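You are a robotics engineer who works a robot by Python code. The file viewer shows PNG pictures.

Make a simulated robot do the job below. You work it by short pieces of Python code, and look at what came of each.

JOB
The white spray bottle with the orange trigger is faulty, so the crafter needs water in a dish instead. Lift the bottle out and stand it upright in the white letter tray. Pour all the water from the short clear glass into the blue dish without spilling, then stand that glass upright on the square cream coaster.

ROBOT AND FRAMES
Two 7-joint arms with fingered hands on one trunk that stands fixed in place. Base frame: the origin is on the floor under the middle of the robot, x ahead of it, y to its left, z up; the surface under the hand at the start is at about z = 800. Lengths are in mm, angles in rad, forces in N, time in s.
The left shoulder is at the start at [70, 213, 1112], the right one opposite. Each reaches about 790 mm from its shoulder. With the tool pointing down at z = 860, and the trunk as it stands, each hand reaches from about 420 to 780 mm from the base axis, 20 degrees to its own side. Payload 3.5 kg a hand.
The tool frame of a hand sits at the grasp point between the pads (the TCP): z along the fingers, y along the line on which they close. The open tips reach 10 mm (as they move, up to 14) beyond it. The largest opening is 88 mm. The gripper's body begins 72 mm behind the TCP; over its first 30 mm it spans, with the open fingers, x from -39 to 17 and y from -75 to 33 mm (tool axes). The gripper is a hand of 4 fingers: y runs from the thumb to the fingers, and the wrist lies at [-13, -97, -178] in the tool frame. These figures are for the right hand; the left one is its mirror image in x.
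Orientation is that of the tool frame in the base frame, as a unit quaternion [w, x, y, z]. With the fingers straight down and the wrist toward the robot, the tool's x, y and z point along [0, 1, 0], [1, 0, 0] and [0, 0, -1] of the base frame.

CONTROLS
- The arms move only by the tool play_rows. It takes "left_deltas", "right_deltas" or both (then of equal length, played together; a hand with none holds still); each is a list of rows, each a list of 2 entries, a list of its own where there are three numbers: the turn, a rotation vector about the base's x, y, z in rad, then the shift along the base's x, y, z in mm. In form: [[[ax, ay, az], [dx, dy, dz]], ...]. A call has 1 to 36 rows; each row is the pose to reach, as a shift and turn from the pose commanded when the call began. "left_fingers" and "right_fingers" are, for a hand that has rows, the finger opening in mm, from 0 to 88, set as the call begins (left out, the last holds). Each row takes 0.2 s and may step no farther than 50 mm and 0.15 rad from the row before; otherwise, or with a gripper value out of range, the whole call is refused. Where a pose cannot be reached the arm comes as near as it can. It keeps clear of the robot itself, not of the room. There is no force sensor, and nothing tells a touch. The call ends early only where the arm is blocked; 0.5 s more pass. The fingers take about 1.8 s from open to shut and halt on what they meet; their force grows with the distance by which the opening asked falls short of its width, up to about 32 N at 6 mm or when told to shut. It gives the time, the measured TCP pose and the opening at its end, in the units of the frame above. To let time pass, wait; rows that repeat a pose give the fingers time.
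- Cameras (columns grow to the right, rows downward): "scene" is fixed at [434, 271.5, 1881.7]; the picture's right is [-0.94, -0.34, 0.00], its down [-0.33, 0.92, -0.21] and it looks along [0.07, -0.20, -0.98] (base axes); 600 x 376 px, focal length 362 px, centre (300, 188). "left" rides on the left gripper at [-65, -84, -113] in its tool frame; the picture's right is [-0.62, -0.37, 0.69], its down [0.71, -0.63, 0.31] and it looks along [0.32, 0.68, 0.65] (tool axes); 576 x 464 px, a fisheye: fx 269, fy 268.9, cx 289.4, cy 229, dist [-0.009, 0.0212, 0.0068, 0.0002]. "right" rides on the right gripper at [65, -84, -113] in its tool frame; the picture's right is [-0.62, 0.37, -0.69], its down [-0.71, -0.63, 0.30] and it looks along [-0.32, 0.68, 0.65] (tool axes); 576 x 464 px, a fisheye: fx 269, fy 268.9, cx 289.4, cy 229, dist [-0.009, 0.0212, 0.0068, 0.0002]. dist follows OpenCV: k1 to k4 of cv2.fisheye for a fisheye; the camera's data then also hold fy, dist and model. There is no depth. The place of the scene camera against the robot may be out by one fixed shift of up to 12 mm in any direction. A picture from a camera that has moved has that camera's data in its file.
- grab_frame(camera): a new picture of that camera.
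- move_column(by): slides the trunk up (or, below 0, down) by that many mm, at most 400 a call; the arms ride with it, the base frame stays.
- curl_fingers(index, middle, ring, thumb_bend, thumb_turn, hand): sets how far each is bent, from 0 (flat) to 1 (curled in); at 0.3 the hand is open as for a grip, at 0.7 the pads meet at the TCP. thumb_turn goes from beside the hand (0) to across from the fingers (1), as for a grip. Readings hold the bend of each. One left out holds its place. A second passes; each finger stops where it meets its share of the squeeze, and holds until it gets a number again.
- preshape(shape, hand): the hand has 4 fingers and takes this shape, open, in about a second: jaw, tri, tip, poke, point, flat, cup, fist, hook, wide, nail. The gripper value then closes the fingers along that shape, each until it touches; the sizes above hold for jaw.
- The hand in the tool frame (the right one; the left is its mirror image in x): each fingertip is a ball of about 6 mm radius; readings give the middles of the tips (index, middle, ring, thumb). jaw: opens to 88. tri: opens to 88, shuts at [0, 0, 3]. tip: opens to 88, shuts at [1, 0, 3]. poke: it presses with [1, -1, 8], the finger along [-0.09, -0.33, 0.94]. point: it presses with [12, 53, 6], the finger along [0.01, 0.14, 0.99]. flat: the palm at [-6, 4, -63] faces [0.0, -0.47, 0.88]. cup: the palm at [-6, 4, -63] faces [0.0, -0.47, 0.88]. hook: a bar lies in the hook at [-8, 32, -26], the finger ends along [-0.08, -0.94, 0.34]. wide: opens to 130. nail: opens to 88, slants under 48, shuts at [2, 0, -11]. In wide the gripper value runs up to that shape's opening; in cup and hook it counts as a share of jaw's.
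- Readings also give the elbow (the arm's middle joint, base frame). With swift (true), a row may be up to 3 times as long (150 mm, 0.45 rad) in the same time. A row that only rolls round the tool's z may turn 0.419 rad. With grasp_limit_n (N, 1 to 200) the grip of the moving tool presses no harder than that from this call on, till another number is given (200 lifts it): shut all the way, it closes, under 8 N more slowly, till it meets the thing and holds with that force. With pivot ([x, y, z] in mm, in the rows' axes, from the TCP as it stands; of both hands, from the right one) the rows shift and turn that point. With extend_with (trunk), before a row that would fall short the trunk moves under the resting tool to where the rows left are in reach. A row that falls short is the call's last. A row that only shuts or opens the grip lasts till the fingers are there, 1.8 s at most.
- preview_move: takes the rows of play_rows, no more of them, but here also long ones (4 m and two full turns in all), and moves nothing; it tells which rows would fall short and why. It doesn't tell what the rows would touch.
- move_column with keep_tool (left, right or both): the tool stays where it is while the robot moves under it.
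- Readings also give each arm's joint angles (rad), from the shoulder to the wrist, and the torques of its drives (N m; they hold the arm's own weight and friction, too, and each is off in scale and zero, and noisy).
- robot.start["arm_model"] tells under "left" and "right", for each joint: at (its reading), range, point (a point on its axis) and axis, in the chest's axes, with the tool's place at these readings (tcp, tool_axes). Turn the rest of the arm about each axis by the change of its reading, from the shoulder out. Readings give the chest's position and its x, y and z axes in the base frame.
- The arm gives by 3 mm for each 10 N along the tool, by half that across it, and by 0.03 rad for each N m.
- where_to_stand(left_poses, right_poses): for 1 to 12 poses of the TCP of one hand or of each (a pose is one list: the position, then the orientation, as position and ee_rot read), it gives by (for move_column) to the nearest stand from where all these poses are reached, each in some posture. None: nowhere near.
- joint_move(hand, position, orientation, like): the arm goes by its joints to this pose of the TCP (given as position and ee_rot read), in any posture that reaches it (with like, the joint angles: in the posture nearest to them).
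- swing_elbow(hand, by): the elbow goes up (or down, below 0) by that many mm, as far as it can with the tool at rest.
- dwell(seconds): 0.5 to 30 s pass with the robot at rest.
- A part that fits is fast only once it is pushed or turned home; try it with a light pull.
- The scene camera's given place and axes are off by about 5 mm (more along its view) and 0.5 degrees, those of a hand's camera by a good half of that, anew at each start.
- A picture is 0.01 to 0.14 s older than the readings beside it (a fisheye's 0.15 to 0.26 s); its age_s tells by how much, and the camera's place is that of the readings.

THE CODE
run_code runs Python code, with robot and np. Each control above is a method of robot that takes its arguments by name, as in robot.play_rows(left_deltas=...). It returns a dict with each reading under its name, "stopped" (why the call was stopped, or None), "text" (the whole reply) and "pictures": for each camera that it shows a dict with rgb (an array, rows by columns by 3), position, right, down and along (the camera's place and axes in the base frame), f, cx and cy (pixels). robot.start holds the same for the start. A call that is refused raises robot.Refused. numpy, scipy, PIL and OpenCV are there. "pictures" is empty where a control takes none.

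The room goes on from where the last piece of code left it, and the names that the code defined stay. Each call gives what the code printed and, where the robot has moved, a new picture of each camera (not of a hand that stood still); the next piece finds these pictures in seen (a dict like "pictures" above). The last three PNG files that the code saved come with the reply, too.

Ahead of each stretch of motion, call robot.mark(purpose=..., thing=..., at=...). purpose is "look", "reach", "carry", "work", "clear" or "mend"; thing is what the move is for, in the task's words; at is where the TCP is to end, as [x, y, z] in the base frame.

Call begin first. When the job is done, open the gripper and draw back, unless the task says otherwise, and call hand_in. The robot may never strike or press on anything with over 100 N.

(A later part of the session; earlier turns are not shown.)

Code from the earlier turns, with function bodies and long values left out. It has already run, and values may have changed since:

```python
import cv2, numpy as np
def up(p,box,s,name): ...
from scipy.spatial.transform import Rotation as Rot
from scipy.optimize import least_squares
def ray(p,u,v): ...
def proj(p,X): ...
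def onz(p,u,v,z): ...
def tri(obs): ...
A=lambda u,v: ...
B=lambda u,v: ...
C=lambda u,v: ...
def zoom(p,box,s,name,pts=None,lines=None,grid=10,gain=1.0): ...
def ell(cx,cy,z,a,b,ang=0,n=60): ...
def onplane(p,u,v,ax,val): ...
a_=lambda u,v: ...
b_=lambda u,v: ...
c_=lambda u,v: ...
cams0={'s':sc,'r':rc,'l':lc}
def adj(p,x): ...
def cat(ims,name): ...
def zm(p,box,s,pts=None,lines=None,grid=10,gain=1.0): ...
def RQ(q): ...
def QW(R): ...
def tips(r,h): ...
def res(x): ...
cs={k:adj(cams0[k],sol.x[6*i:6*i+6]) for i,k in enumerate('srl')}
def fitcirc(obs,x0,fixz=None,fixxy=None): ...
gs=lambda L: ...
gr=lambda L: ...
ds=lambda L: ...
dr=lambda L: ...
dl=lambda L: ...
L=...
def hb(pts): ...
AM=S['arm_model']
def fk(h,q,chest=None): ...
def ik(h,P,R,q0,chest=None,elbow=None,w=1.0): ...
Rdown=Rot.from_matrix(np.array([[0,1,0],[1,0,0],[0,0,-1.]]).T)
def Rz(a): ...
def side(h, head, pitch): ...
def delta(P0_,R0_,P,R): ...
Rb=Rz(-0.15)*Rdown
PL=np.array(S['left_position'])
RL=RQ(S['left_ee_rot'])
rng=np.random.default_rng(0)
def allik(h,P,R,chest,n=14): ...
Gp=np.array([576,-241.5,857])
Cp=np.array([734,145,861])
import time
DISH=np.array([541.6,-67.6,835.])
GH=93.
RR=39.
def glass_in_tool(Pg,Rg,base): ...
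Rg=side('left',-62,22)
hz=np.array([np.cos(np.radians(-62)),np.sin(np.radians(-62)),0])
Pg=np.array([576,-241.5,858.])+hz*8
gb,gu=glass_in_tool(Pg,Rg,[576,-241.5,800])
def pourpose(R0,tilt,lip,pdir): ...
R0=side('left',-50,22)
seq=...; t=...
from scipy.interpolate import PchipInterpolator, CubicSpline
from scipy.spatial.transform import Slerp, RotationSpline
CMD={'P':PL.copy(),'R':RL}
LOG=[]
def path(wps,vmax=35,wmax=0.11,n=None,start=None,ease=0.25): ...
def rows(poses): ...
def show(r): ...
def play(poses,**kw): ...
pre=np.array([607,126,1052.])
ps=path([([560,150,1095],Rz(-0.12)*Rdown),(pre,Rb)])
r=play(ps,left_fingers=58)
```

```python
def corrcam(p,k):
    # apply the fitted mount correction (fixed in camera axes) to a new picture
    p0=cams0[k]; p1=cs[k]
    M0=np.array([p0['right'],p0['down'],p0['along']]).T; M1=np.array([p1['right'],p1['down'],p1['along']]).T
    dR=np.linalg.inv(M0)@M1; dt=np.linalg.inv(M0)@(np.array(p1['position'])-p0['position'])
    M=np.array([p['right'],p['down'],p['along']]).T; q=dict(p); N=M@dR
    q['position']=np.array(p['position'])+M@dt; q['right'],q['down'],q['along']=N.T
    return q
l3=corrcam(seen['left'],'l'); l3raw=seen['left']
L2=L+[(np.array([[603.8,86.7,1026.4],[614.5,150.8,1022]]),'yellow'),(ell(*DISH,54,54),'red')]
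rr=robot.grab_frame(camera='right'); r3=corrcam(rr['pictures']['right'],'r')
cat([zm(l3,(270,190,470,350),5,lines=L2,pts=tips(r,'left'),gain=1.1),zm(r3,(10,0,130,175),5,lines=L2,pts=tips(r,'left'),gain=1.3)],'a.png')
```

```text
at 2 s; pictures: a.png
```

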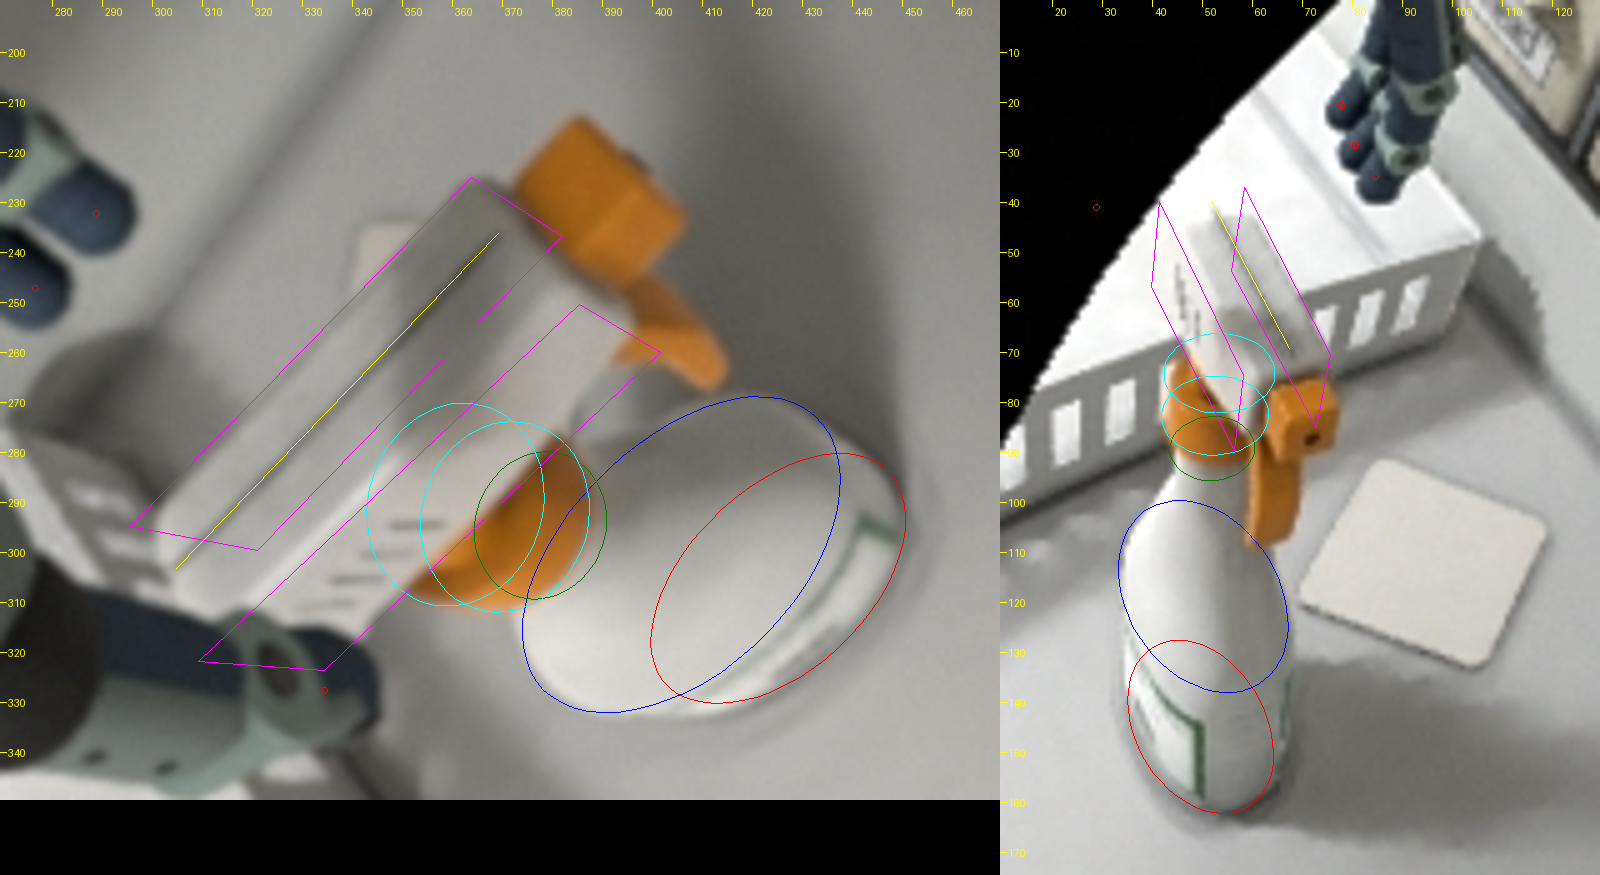

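```python
Pb=np.array([609.5,125.5,1006.5])
r=play(path([(Pb,Rb)],vmax=18))
r=play([(Pb,Rb)],left_fingers=0)
```

```text
stopped None t 4.1
  position [608.3, 123.4, 1007.8]
  ee_rot [0.001, 0.76, 0.65, 0.0]
  grip_width 58.4
  bend [0.44, 0.44, 0.44, 0.43, 0.99]
  fingertips [[-4.8, 35.1, 3.0], [8.8, 34.4, 2.9], [22.5, 34.5, -0.2], [-0.2, -36.1, 2.8]]
  joint angles [2.225, 0.412, 0.991, 1.518, 0.911, -0.079, -0.572]
  joint torques [14.78, -0.93, 4.69, -2.81, -0.43, 0.25, 0.07]
  elbow [303.9, 309.3, 1272.4]
  chest [2.0, 1.0, 1111.7]  right [520.3, -212.8, 1182.0]
  err [-1.2 -2.1  1.3] [-0.087 -0.075 -0.327]
stopped None t 6.6
  position [608.9, 124.2, 1007.5]
  ee_rot [0.001, 0.76, 0.65, 0.0]
  grip_width 15.8
  bend [0.62, 0.63, 0.66, 0.61, 0.99]
  fingertips [[-5.1, 15.9, 3.0], [9.4, 14.3, 3.1], [23.4, 11.7, 0.3], [-2.5, -15.1, 1.9]]
  joint angles [2.225, 0.414, 0.99, 1.52, 0.911, -0.079, -0.574]
  joint torques [14.97, -0.18, 5.09, -3.04, -0.72, 0.38, 0.08]
  elbow [303.9, 309.3, 1272.4]
  chest [2.0, 1.1, 1111.7]  right [520.2, -212.7, 1182.0]
  err [-0.6 -1.3  1. ] [-0.087 -0.075 -0.327]
at 7 s; pictures: scene, left
```

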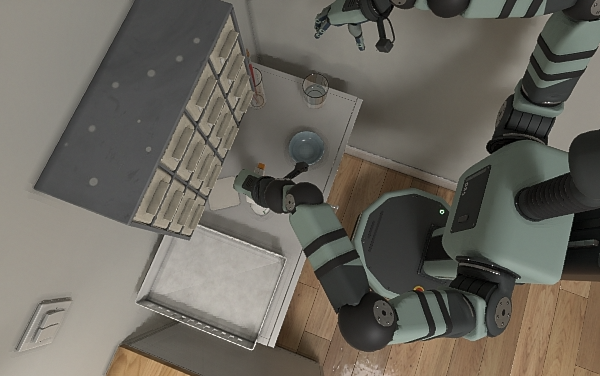

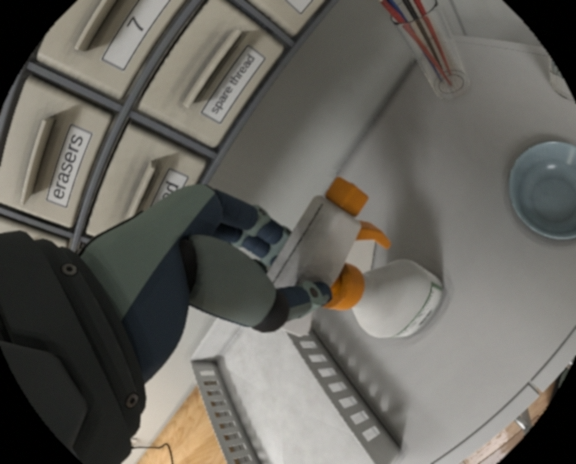

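```python
def bottle(bx,by,an,dz=0,tilt=None,piv=None):
    L=[(ell(bx,by,z+dz,a,b,an),c) for z,a,b,c in [(800,26,42,'red'),(880,27,43,'blue'),(964,16,16,'cyan'),(981,16,16,'cyan')]]
    def hb(pts): 
        c,s=np.cos(an),np.sin(an); pts=np.array(pts,float)
        return np.c_[bx+c*pts[:,0]-s*pts[:,1],by+s*pts[:,0]+c*pts[:,1],pts[:,2]+dz]
    for sx in (-11,11): L.append((hb([[sx,-42,995],[sx,-42,1022],[sx,28,1022],[sx,28,992],[sx,-42,995]]),'magenta'))
    L.append((hb([[0,-41,1026.4],[0,24,1022]]),'yellow'))
    if tilt is not None: L=[(Rot.from_rotvec(tilt).apply(p-piv)+piv,c) for p,c in L]
    return L
l4=corrcam(seen['left'],'l'); s4=corrcam(seen['scene'],'s')
rr=robot.grab_frame(camera='right'); r4=corrcam(rr['pictures']['right'],'r')
L2=bottle(609.5,127,-0.15)
cat([zm(l4,(250,165,460,350),5,lines=L2,pts=tips(r,'left'),gain=1.1),zm(r4,(10,0,130,175),5,lines=L2,pts=tips(r,'left'),gain=1.3)],'a.png')
```

```text
at 7 s; pictures: a.png
```

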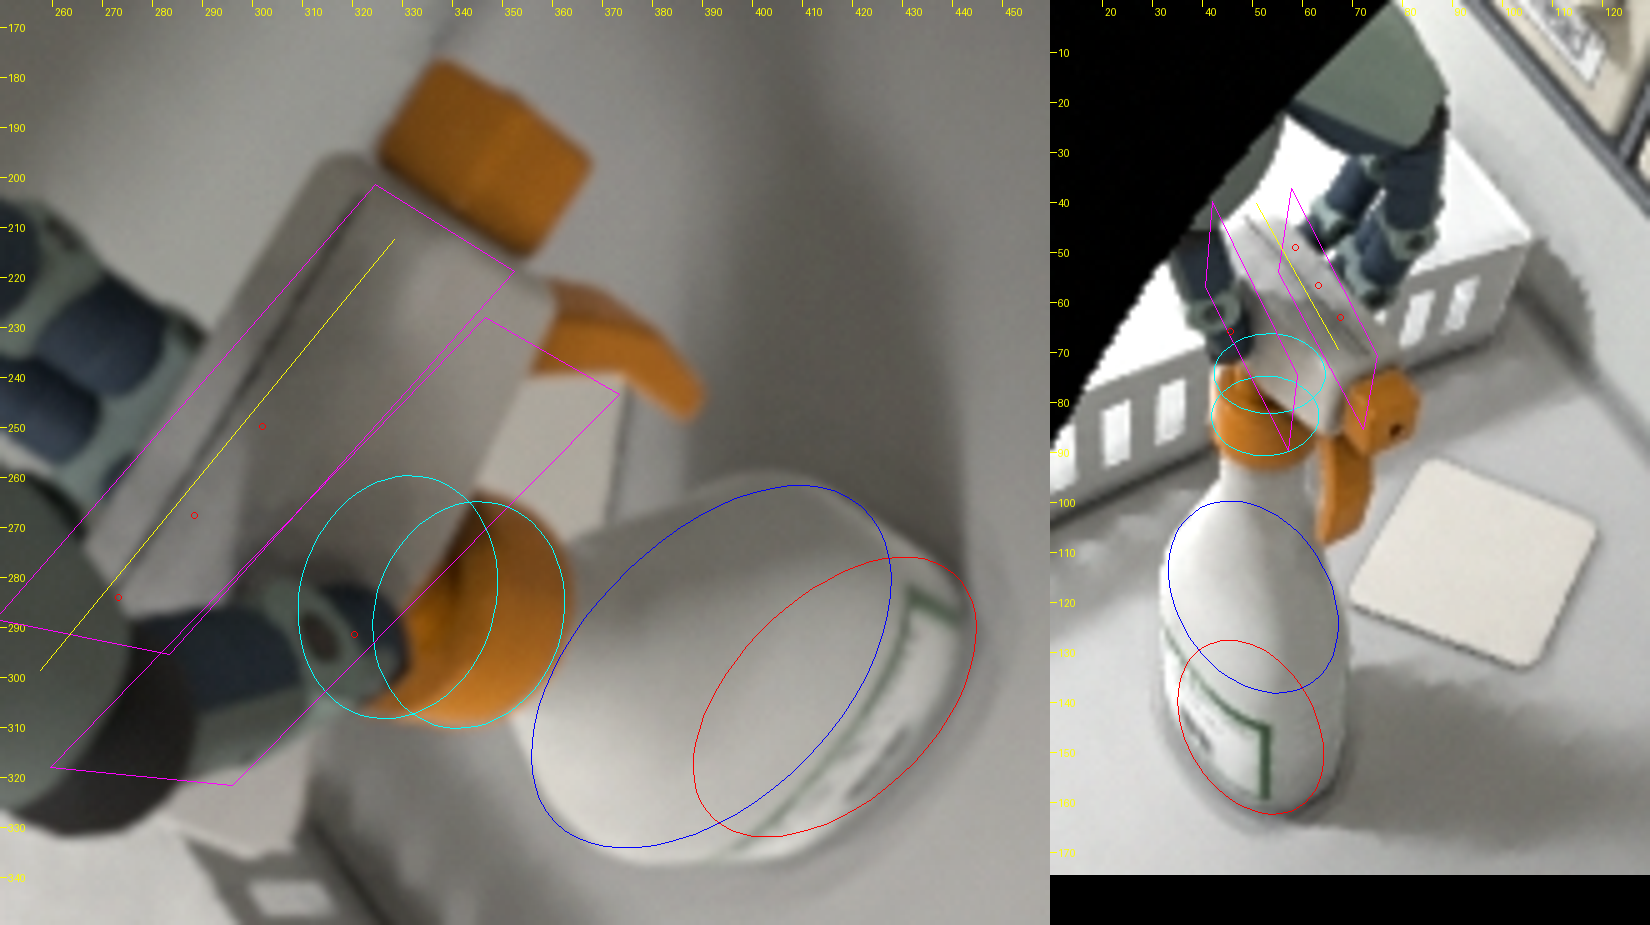

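```python
robot.mark(purpose='carry',thing='white spray bottle',at=[610,382,1010])
r=play(path([([608.5,126,1040],Rb),([604,160,1097],Rb)],vmax=22))
l4=corrcam(seen['left'],'l')
```

```text
stopped None t 8.5
  position [602.5, 160.8, 1100.2]
  ee_rot [0.001, 0.76, 0.65, 0.0]
  grip_width 0.0
  bend [0.67, 0.7, 0.7, 0.71, 1.0]
  fingertips [[-5.5, 8.9, 4.8], [8.3, 6.1, 2.8], [22.7, 6.3, 0.1], [-0.1, -3.8, 2.5]]
  joint angles [2.384, 0.445, 1.009, 1.396, 1.03, -0.286, -0.71]
  joint torques [13.88, -1.15, 4.15, -2.86, -0.46, 0.31, 0.05]
  elbow [271.4, 318.9, 1301.5]
  chest [1.9, 1.0, 1112.0]  right [520.3, -212.8, 1181.9]
  err [-1.5  0.8  3.2] [-0.087 -0.075 -0.327]
at 9 s; pictures: scene, left
```

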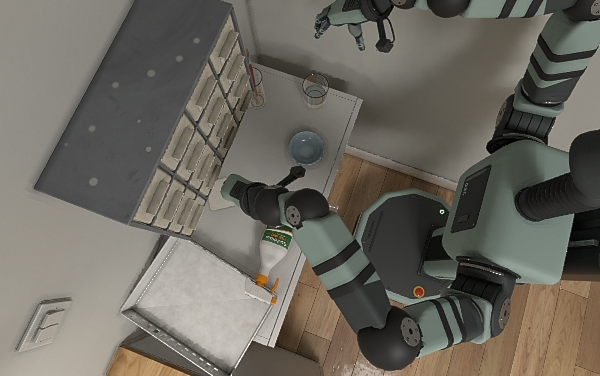

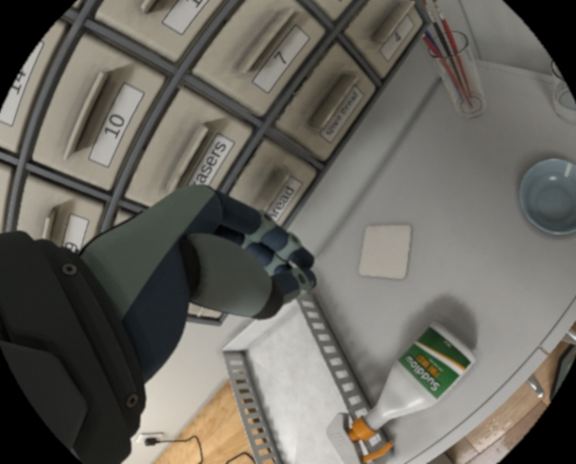

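```python
def grab(c):
    p=robot.grab_frame(camera=c); return corrcam(p['pictures'][c],c[0]),p
s5,p=grab('scene'); l5,_=grab('left'); r5,_=grab('right'); print(p.get('time_s'))
zm(s5,(105,170,335,376),6,gain=1.15).save('a.png')
zm(l5,(200,270,500,464),5,gain=1.15).save('b.png')
zm(r5,(0,0,200,260),4,gain=1.3).save('c.png')
```

```text
None
at 9 s; pictures: a.png, b.png, c.png
```

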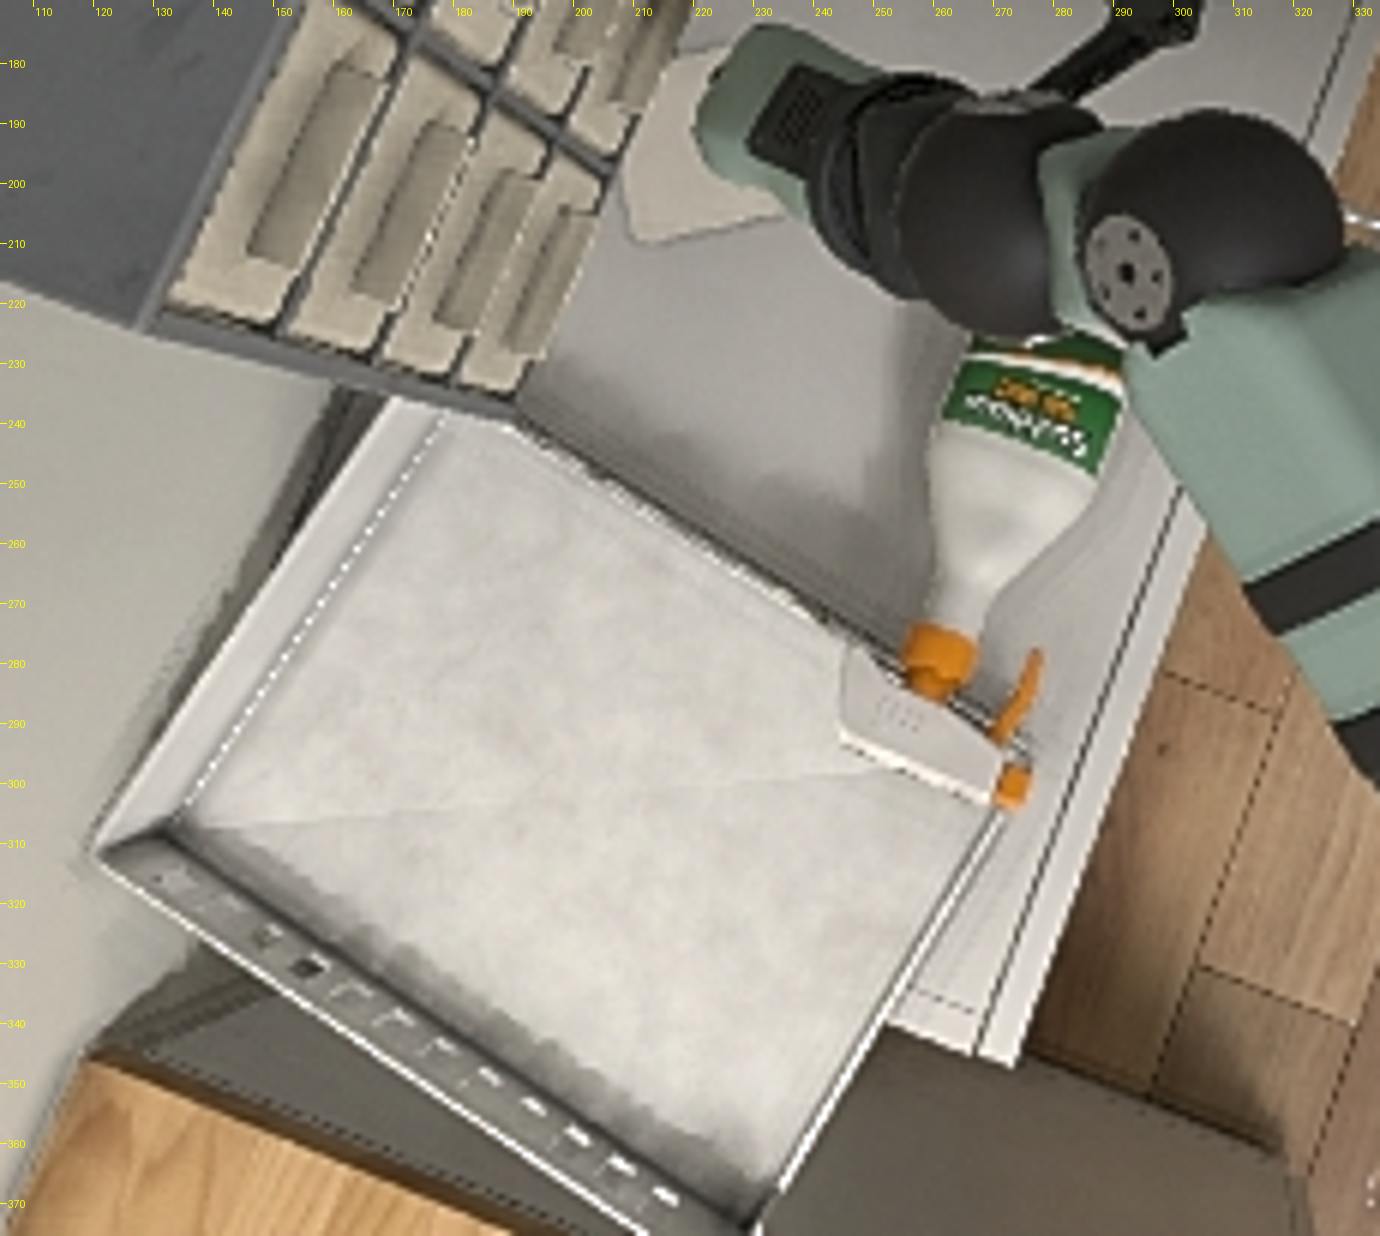

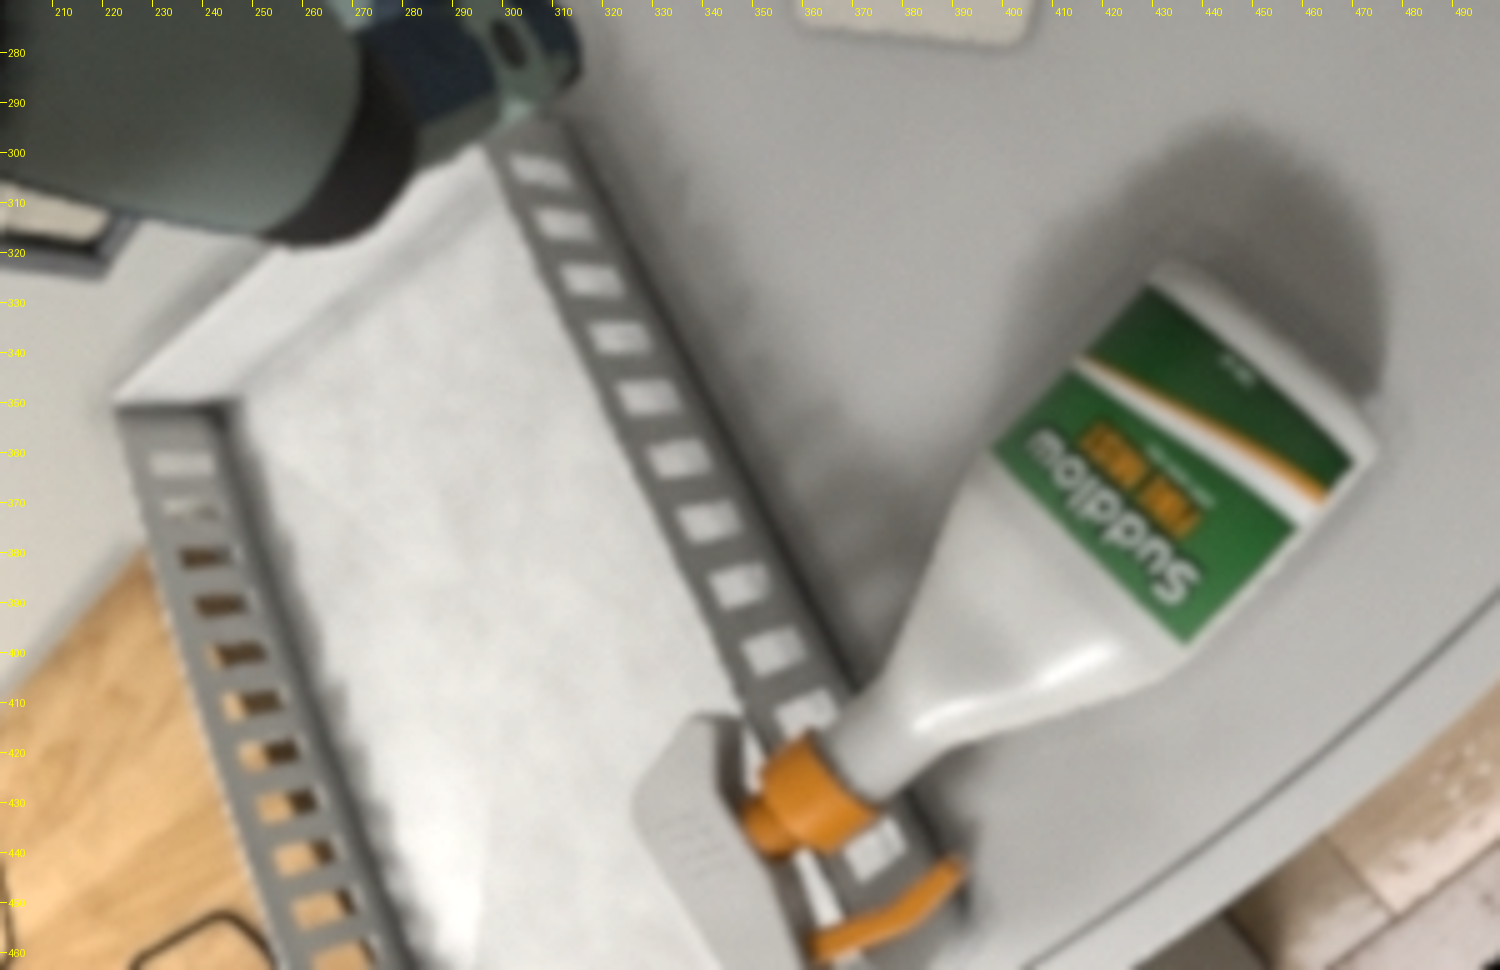

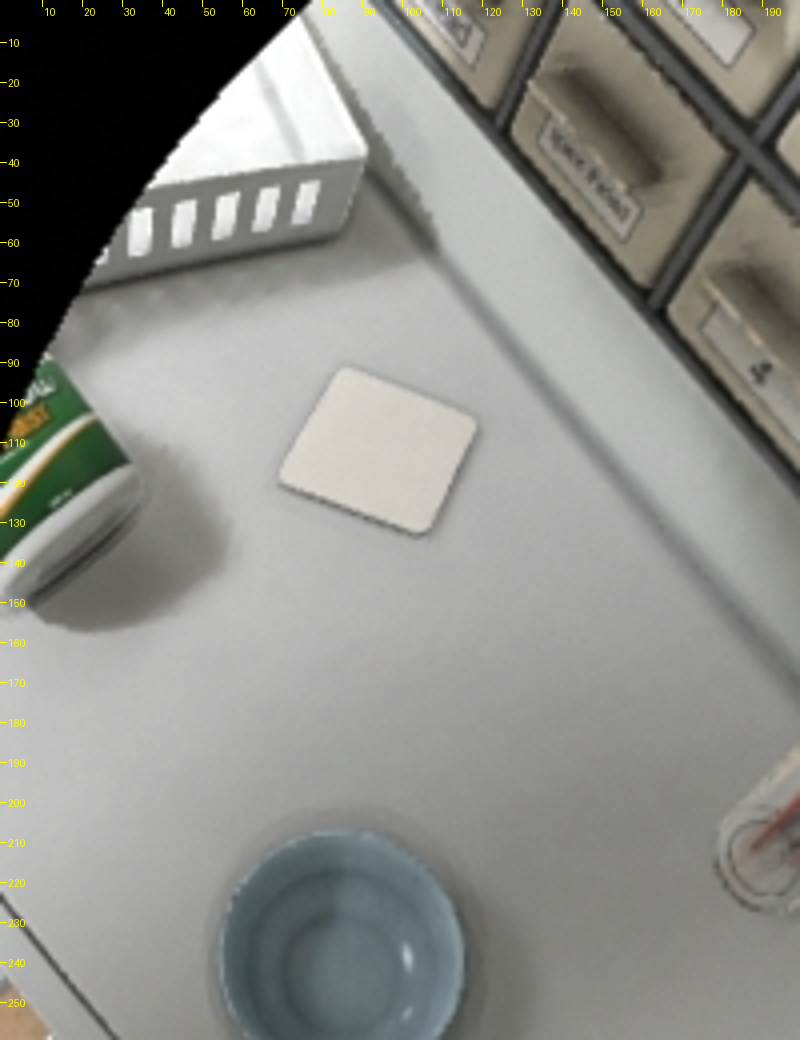

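```python
print(np.abs(s5['rgb'].astype(float)-seen['scene']['rgb']).mean())
sA=lambda u,v:(105+u/6-.5,170+v/6-.5)
lB=lambda u,v:(200+u/5-.5,270+v/5-.5)
rC=lambda u,v:(u/4-.5,v/4-.5)
print('tray back left top',tri([(s5,*sA(91,857)),(l5,*lB(110,403))]),onz(s5,*sA(91,857),864))
print('tray back right top',onz(r5,*rC(369,156),864), 'bottom',onz(r5,*rC(338,238),800))
print('tray front right top',onz(s5,*sA(1033,752),864))
print('left wall pts',onz(s5,*sA(640,1228),864), 'floor corner',onz(s5,*sA(168,828),803),onz(s5,*sA(752,1228),803))
print('right wall pts',[onz(s5,*sA(*q),864) for q in((515,428),(700,545),(830,628),(990,722))],[onz(l5,*lB(*q),864) for q in((485,152),(620,430),(745,712))])
print('front lip',onz(s5,*sA(780,1188),820),onz(s5,*sA(990,840),820))
print('trigger tip',tri([(s5,*sA(1037,652)),(l5,*lB(958,866))]))
print('collar centre',tri([(s5,*sA(941,652)),(l5,*lB(818,792))]))
print('label TL',tri([(s5,*sA(940,418)),(l5,*lB(990,449))]))
print('label TR',tri([(s5,*sA(1097,474)),(l5,*lB(1185,646))]))
print('label BL',tri([(r5,*rC(134,465)),(l5,*lB(1148,284))]))
print('head rear',tri([(s5,*sA(846,648)),(l5,*lB(700,716))]))
print('head top rear',tri([(s5,*sA(840,738)),(l5,*lB(632,800))]))
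```

```text
0.7994134160756501
tray back left top (array([848.419, 546.476, 865.36 ]), [[-0.1, -0.1], [0.0, 0.1]]) [848.724 546.966 864.   ]
tray back right top [804.315 295.4   864.   ] bottom [799.915 298.251 800.   ]
tray front right top [470.611 360.413 864.   ]
left wall pts [559.122 602.603 864.   ] floor corner [845.218 539.314 803.   ] [518.722 605.044 803.   ]
right wall pts [array([747.834, 308.132, 864.   ]), array([646.557, 327.723, 864.   ]), array([576.653, 341.542, 864.   ]), array([493.445, 354.941, 864.   ])] [array([773.86 , 303.109, 864.   ]), array([662.615, 322.016, 864.   ]), array([566.882, 343.548, 864.   ])]
front lip [511.868 580.044 820.   ] [476.975 408.029 820.   ]
trigger tip (array([488.803, 320.048, 858.363]), [[-1.5, -0.3], [2.1, 1.9]])
collar centre (array([529.116, 333.701, 871.736]), [[-1.6, -0.5], [2.0, 2.3]])
label TL (array([570.794, 234.939, 863.651]), [[-2.0, -1.2], [2.6, 3.9]])
label TR (array([495.026, 235.664, 842.997]), [[-2.5, -0.4], [4.2, 3.1]])
label BL (array([589.979, 174.285, 845.952]), [[-5.1, 1.6], [-3.4, -6.2]])
head rear (array([567.896, 345.67 , 880.579]), [[-1.2, -0.6], [1.3, 2.0]])
head top rear (array([557.776, 382.405, 881.355]), [[-1.9, -0.8], [2.0, 2.9]])
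at 9 s; pictures: none, as the robot has not moved
```

```python
robot.mark(purpose='mend',thing='white spray bottle')
r=robot.dwell(seconds=2.0); print(r['time_s'])
s6,p=grab('scene'); l6,_=grab('left'); r6,_=grab('right')
print([np.abs(a['rgb'].astype(float)-b['rgb']).max() for a,b in((s5,s6),(l5,l6),(r5,r6))], l5['position'],l6['position'])
zm(s6,(105,170,335,376),6,gain=1.15).save('a.png')
zm(l6,(200,270,500,464),5,gain=1.15).save('b.png')
zm(r6,(0,0,200,260),4,gain=1.3).save('c.png')
```

```text
10.6
[np.float64(199.0), np.float64(180.0), np.float64(157.0)] [ 509.201  109.406 1211.165] [ 509.401  109.306 1210.765]
at 11 s; pictures: scene, a.png, b.png, c.png
```

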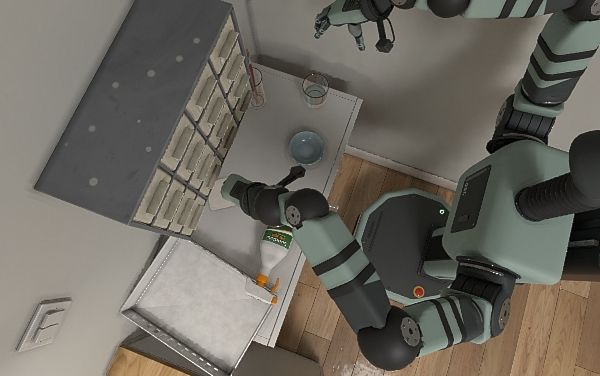

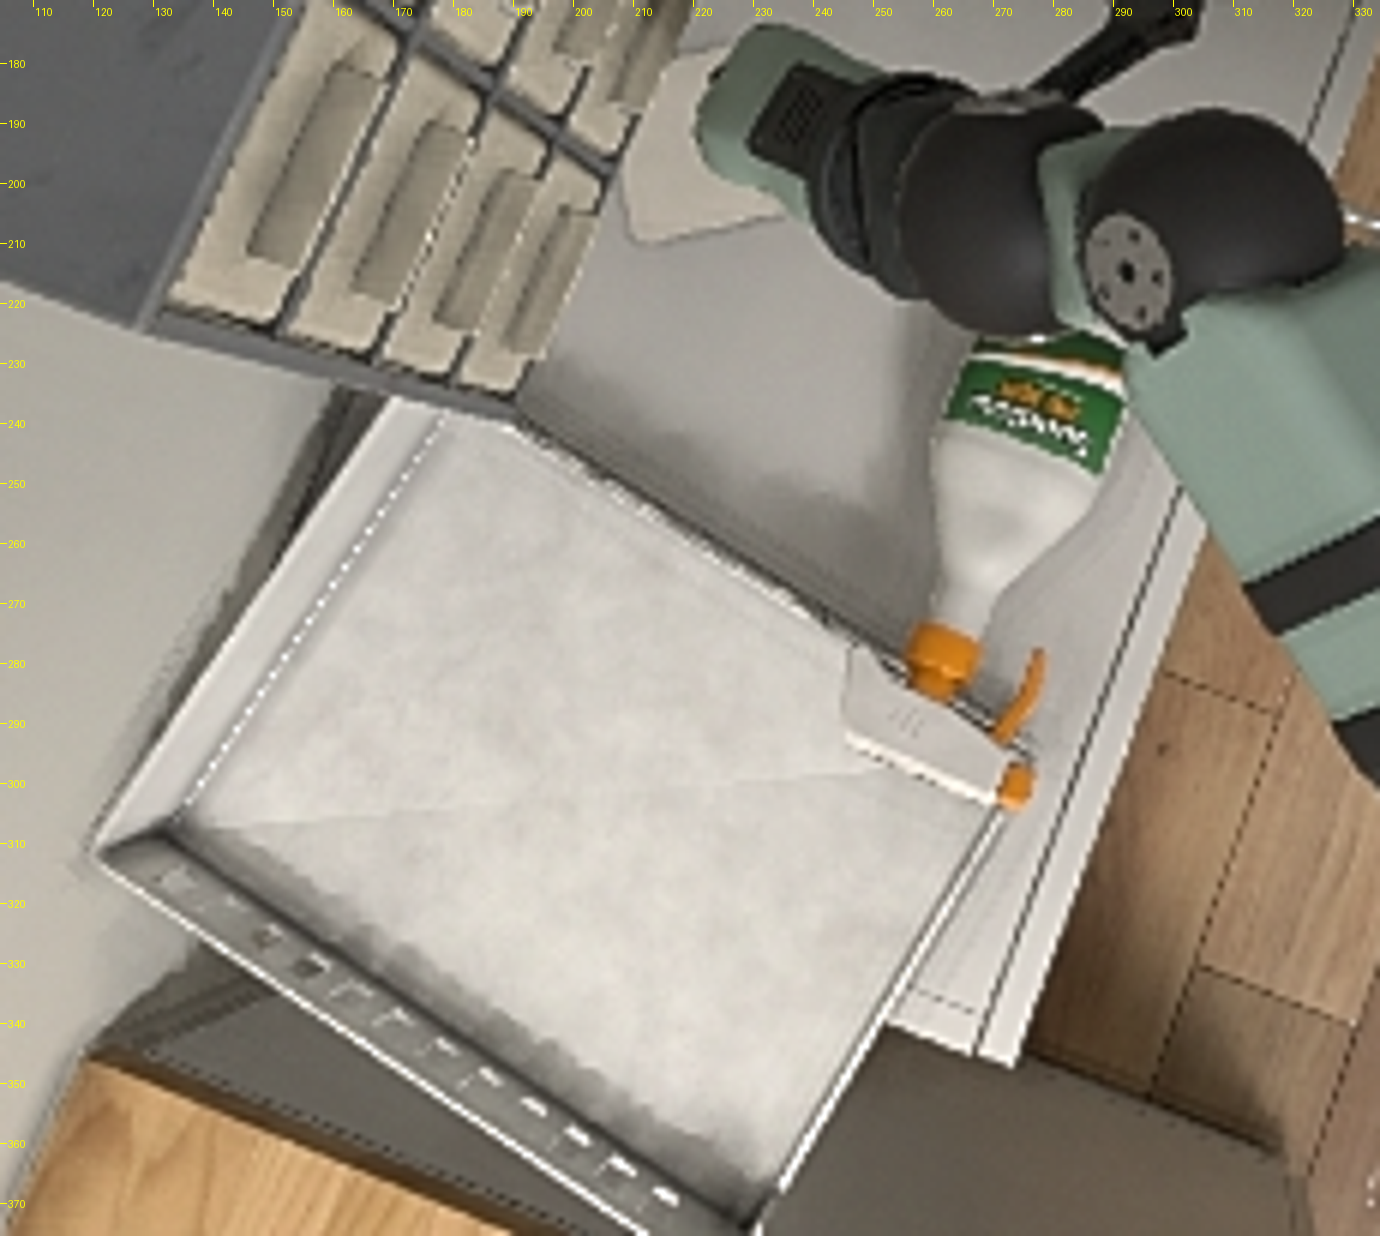

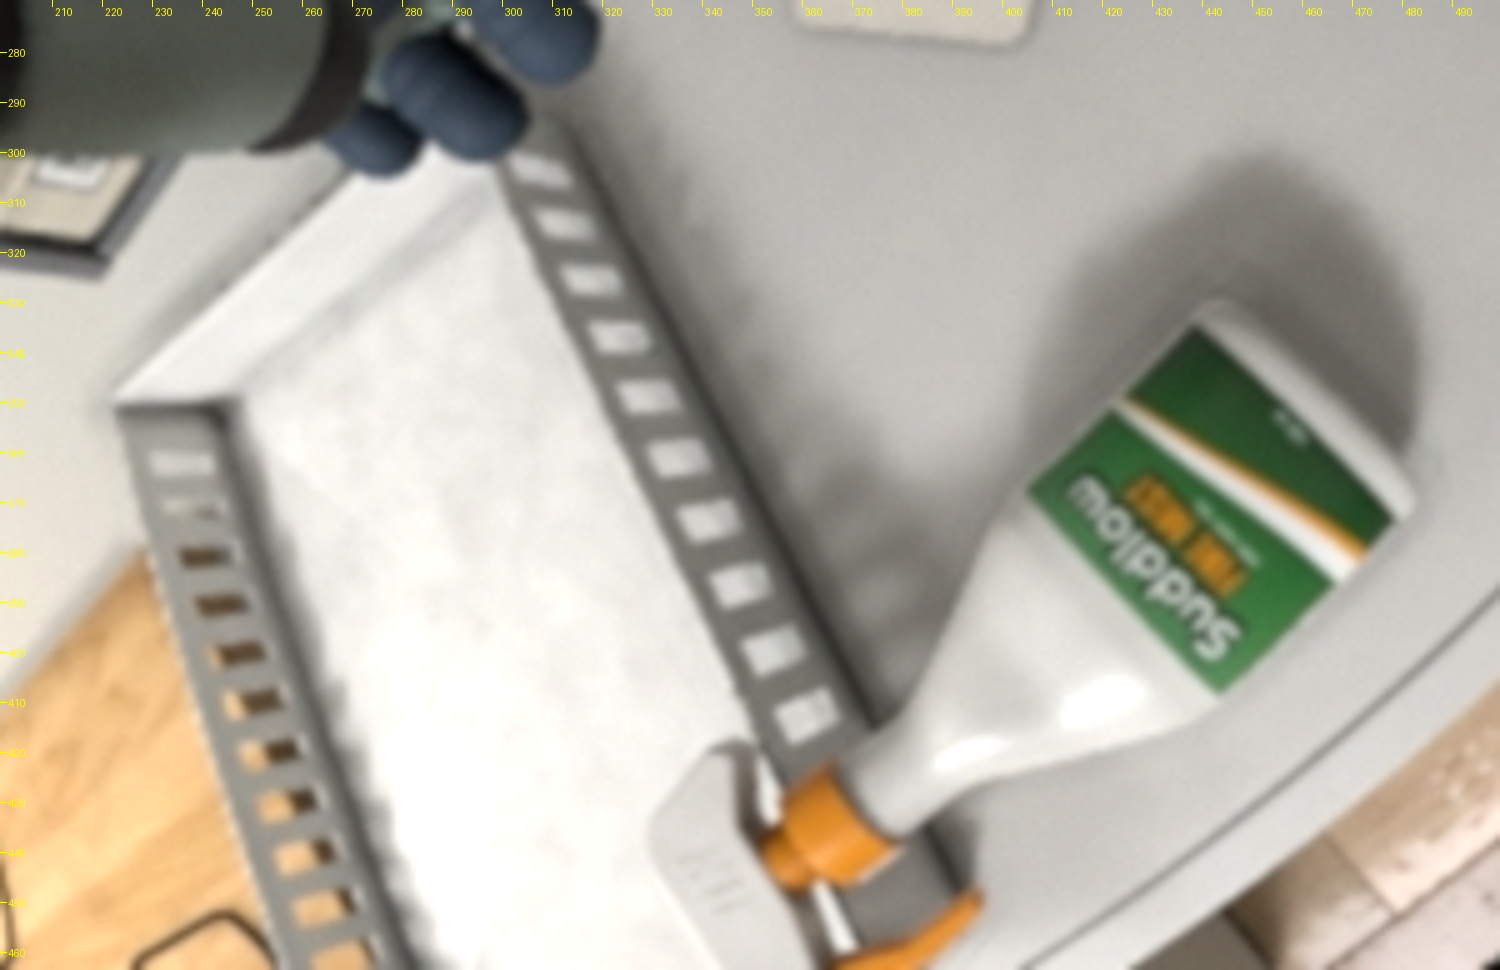

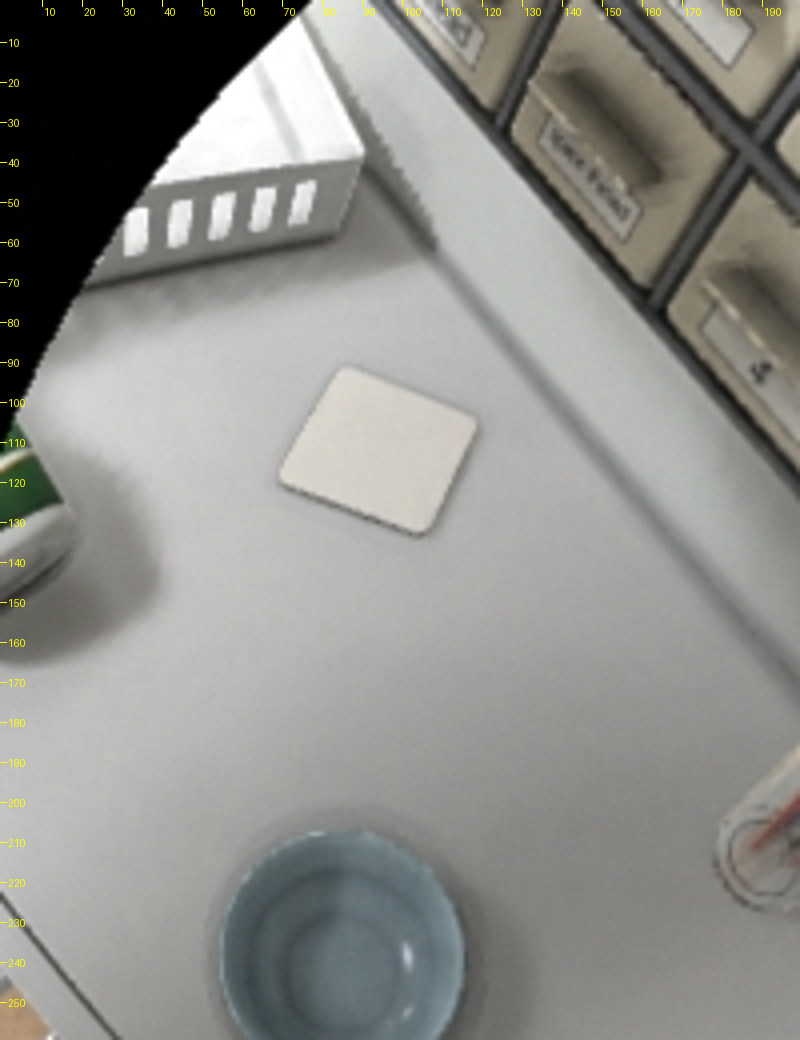

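```python
r=robot.dwell(seconds=1.0); show(r)
s7,p=grab('scene'); l7,_=grab('left'); r7,_=grab('right')
def mask_green(p,box):
    a=p['rgb'][box[1]:box[3],box[0]:box[2]].astype(float); m=(a[...,1]>a[...,0]*1.3)&(a[...,1]>a[...,2]*1.3); v,u=np.nonzero(m); return np.round([u.mean()+box[0],v.mean()+box[1]],2),len(u)
print(mask_green(l6,(390,310,500,420)),mask_green(l7,(390,310,500,420)))
print('trigger tip',tri([(s7,*sA(1039,652)),(l7,*lB(979,895))]))
print('collar centre',tri([(s7,*sA(944,652)),(l7,*lB(838,824))]))
print('label TL',tri([(s7,*sA(944,418)),(l7,*lB(1027,491))]))
print('label TR',tri([(s7,*sA(1102,474)),(l7,*lB(1220,695))]))
print('label BL',tri([(r7,*rC(62,506)),(l7,*lB(1193,322))]))
print('head rear',tri([(s7,*sA(850,648)),(l7,*lB(712,745))]))
print('head top rear',tri([(s7,*sA(845,738)),(l7,*lB(648,830))]))
```

```text
stopped None t 11.7
  position [602.5, 160.7, 1099.9]
  ee_rot [0.0, 0.76, 0.65, -0.001]
  grip_width 0.0
  bend [0.74, 0.75, 0.71, 0.74, 1.0]
  fingertips [[-5.4, -5.2, -1.4], [9.4, -6.0, -1.6], [23.2, 2.2, 0.7], [0.5, 17.3, -7.1]]
  joint angles [2.384, 0.443, 1.007, 1.396, 1.03, -0.284, -0.71]
  joint torques [13.48, -1.26, 4.5, -3.41, -0.57, 0.28, -0.01]
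  elbow [271.4, 318.9, 1301.5]
  chest [1.9, 1.1, 1112.0]  right [520.2, -212.7, 1182.0]
  err [-1.5  0.7  2.9] [-0.075  0.087 -0.327]
(array([442.88, 369.28]), 1453) (array([442.83, 369.29]), 1462)
trigger tip (array([483.364, 318.727, 862.564]), [[0.1, 0.0], [-0.2, -0.2]])
collar centre (array([522.872, 332.846, 874.872]), [[0.1, 0.0], [-0.1, -0.1]])
label TL (array([562.66 , 235.318, 860.246]), [[0.1, 0.1], [-0.2, -0.2]])
label TR (array([485.807, 234.153, 855.652]), [[-0.3, -0.0], [0.4, 0.3]])
label BL (array([564.968, 177.62 , 836.69 ]), [[0.3, -0.1], [0.2, 0.3]])
head rear (array([562.017, 345.043, 884.434]), [[0.0, 0.0], [-0.1, -0.1]])
head top rear (array([551.317, 381.657, 883.517]), [[-0.5, -0.2], [0.5, 0.7]])
at 12 s; pictures: scene
```

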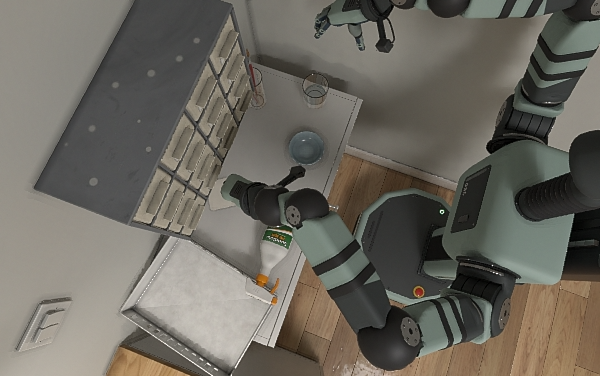

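```python
obsP={'trig':[483.4,318.7,862.6],'col':[522.9,332.8,874.9],'TL':[562.7,235.3,860.2],'TR':[485.8,234.2,855.7],'BL':[565,177.6,836.7]}
# bottle axes: u (front label normal), v (toward tail), w (up)
Rly0=Rot.from_matrix(np.array([[0,-.3,.954],[1,0,0],[0,.954,.3]]).T)
print(np.linalg.det(Rly0.as_matrix()))
def rb(x):
    R=Rot.from_rotvec(x[3:6])*Rly0; T=lambda p:R.apply(p)+x[:3]
    lu,lv,w0,w1=x[6:10]
    t=np.linspace(0,2*np.pi,90); low=T(np.c_[25*np.cos(t),41*np.sin(t),np.full(90,1.5)])[:,2].min()
    return np.r_[T([0,-40.4,152])-obsP['trig'],T([0,0,172.5])-obsP['col'],T([lu,lv,w1])-obsP['TL'],T([lu,-lv,w1])-obsP['TR'],T([lu,lv,w0])-obsP['BL'],low-800]
s_=least_squares(rb,[526,172,824,0,0,0,12,38,8,70]); print(s_.x,s_.fun.round(1))
Bo=s_.x[:3]; BR=Rot.from_rotvec(s_.x[3:6])*Rly0; print(BR.as_matrix())
PROF=[(1,25,41,'red'),(40,27,43,'orange'),(75,27,43,'blue'),(110,21,31,'green'),(145,13,15,'green'),(164,16,16,'cyan'),(181,16,16,'cyan')]
def bmodel(Bo,BR):
    L=[(BR.apply(ell(0,0,w,a,b))+Bo,c) for w,a,b,c in PROF]
    for sx in (-11,11): L.append((BR.apply(np.array([[sx,-42,195],[sx,-42,222],[sx,28,222],[sx,28,192],[sx,-42,195.]]))+Bo,'magenta'))
    return L
L2=bmodel(Bo,BR)
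cat([zm(s7,(235,210,310,315),8,lines=L2,gain=1.1),zm(l7,(320,310,500,464),5,lines=L2,gain=1.0)],'a.png')
```

```text
0.9999999999999996
[526.748 171.244 821.642   0.004  -0.057   0.004  13.703  38.704   9.814  71.561] [-0.2 -2.8  2.8  0.2  2.8 -1.   0.4  0.1 -1.6  0.1  0.9 -1.6 -0.6 -1.   3.2 -1.8]
[[-0.053  0.998 -0.021]
 [-0.304  0.004  0.953]
 [ 0.951  0.057  0.303]]
at 12 s; pictures: a.png
```

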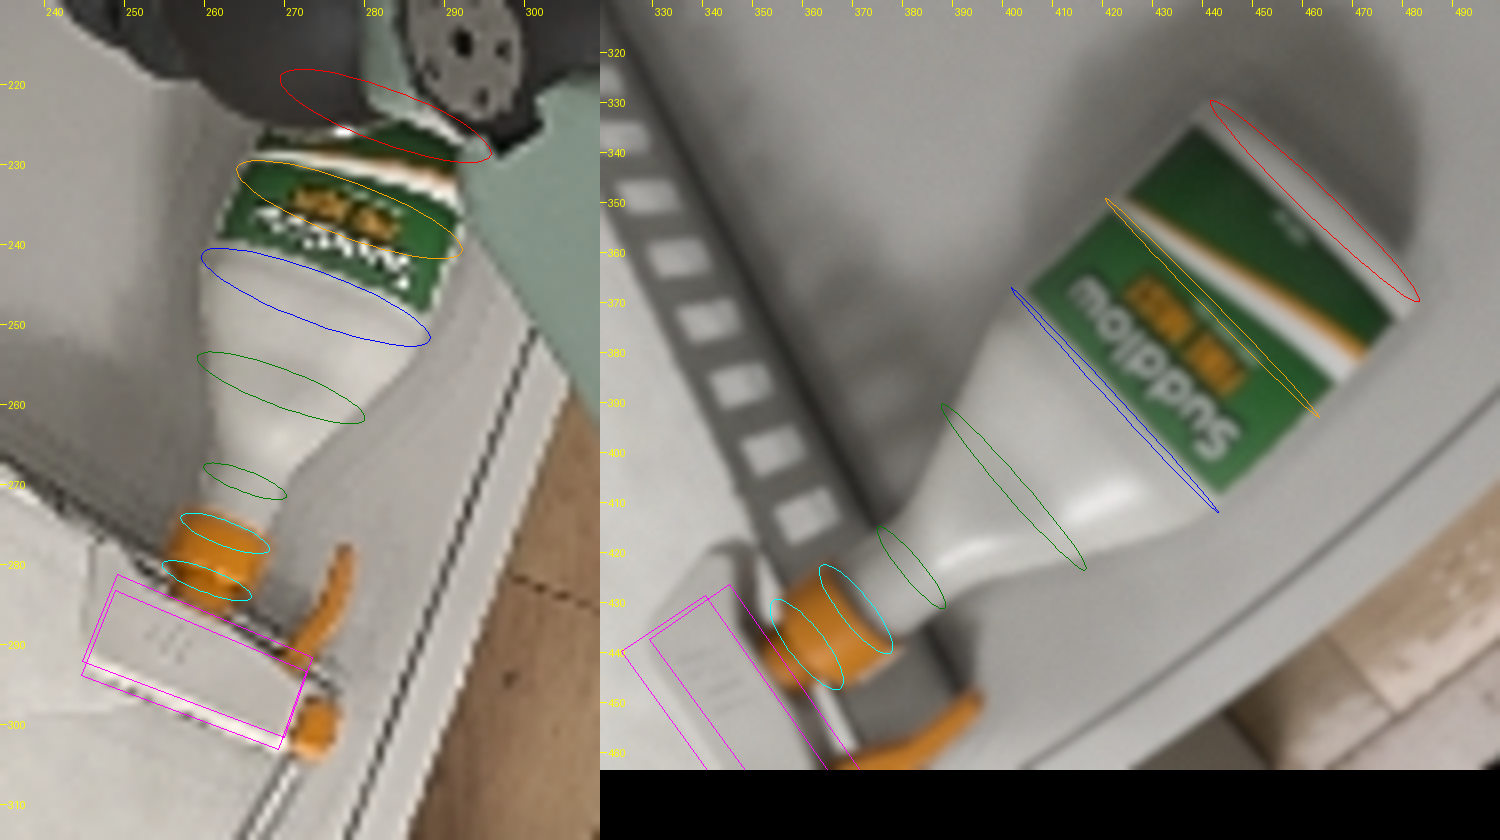

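```python
def Rax(ax,deg): return Rot.from_rotvec(np.array(ax,float)*np.radians(deg))
Bm=BR.as_matrix()
Rperp=Rot.from_matrix(np.array([Bm[:,2],Bm[:,1],-Bm[:,0]]).T); print(np.linalg.det(Rperp.as_matrix()))
Rb2=Rax(Bm[:,1],-26)*Rperp; print(Rb2.as_matrix())
Pb2=Bo+BR.apply([-1,0,52]); print(Pb2)
def inhand(P,R,Bo,BR): return R.inv().apply(Bo-P),R.inv()*BR
hb_,hR_=inhand(Pb2,Rb2,Bo,BR)
tt=np.linspace(0,2*np.pi,90); base_ring=np.c_[26*np.cos(tt),42*np.sin(tt),np.zeros(90)]
def right_path(BR0,Bo0,hb_,hR_,xy,vhead,clear=9,n=8):
    BR1=Rz(np.radians(vhead-90))   # v axis heading
    sl=Slerp([0,1],Rot.concatenate([BR0,BR1])); out=[]
    g0=Bo0+BR0.apply([0,0,52])
    for s in np.linspace(0,1,n+1)[1:]:
        B=sl(s); g=np.r_[g0[:2]*(1-s)+np.array(xy)*s,0]
        o=g-B.apply([0,0,52]); o[2]+=800+clear-(B.apply(base_ring)+o)[:,2].min()
        R=B*hR_.inv(); out.append((o-R.apply(hb_),R))
    return out
rp=right_path(BR,Bo,hb_,hR_,(590,135),-40)
for p,R in rp: print(p.round(),'wrist',np.round(p+R.apply([13,-97,-178])),'cam',np.round(p+R.apply([-65,-84,-113])))
Pe,Re=rp[-1]
seq=[(Pb2-Rb2.apply([0,0,45]),Rb2),(Pb2,Rb2),(Pb2+[0,0,10],Rb2)]+rp+[(Pe-[0,0,9],Re),(Pe-Re.apply([0,0,80]),Re)]
print(robot.preview_move(left_deltas=rows(seq))['text'])
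```

```text
1.0
[[ 0.005  0.998  0.057]
 [ 0.989  0.004 -0.145]
 [-0.145  0.057 -0.988]]
[525.707 221.09  836.449]
[534. 211. 855.] wrist [ 421.  231. 1022.] cam [434. 152. 958.]
[542. 200. 860.] wrist [ 422.  203. 1024.] cam [433. 134. 949.]
[550. 189. 864.] wrist [ 422.  177. 1021.] cam [432. 119. 937.]
[558. 179. 866.] wrist [ 421.  152. 1014.] cam [432. 107. 923.]
[566. 168. 867.] wrist [ 420.  130. 1003.] cam [433.  99. 906.]
[574. 157. 867.] wrist [419. 110. 989.] cam [435.  93. 889.]
[583. 147. 865.] wrist [418.  94. 971.] cam [438.  90. 871.]
[591. 136. 861.] wrist [417.  80. 951.] cam [443.  90. 852.]
every row is in reach
left fingertips at the last pose, as now bent (base frame): [[537.0, 81.0, 893.0], [540.0, 86.0, 905.0], [551.0, 86.0, 918.0], [552.0, 64.0, 900.0]]
at 12 s; pictures: scene
```

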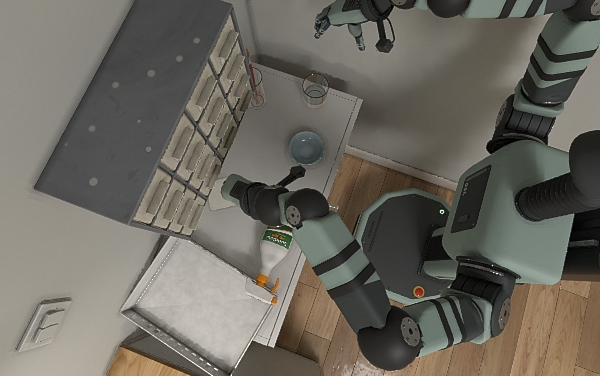

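```python
robot.mark(purpose='mend',thing='white spray bottle',at=Pb2.round().tolist())
pre=Pb2-Rb2.apply([0,0,55])
r=play(path([(pre,Rb2)],vmax=35),left_fingers=88)
r=robot.preshape(shape='wide',hand='left'); show(r)
```

```text
stopped None t 13.9
  position [520.2, 229.5, 892.9]
  ee_rot [0.072, 0.706, 0.704, -0.03]
  grip_width 83.6
  bend [0.3, 0.3, 0.3, 0.34, 0.97]
  fingertips [[-4.8, 49.6, 2.4], [9.4, 50.3, 3.4], [22.8, 51.2, 0.0], [-0.6, -49.8, 1.4]]
  joint angles [2.142, 0.967, 0.843, 2.051, 0.717, 0.36, -0.576]
  joint torques [10.74, -3.24, 5.7, -1.35, -0.7, 0.16, 0.02]
  elbow [235.6, 442.8, 1196.6]
  chest [1.7, 0.7, 1112.1]  right [519.2, -210.8, 1181.4]
  err [-2.355  0.454  2.121] [ 0.053 -0.118 -0.131]
stopped None t 14.8
  position [520.3, 229.3, 893.2]
  ee_rot [0.072, 0.706, 0.703, -0.032]
  grip_width 128.6
  bend [0.14, 0.16, 0.15, 0.0, 1.0]
  fingertips [[-4.9, 70.4, -10.5], [10.7, 69.9, -10.0], [22.5, 67.9, -12.1], [1.5, -70.5, -12.9]]
  joint angles [2.143, 0.965, 0.843, 2.051, 0.717, 0.356, -0.576]
  joint torques [11.12, -3.3, 5.74, -1.18, -0.73, 0.27, 0.02]
  elbow [235.6, 442.8, 1196.6]
  chest [1.7, 0.6, 1112.1]  right [519.2, -210.9, 1181.4]
  err [-2.255  0.254  2.421] [-0.113  0.036 -0.229]
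at 15 s; pictures: scene, left
```

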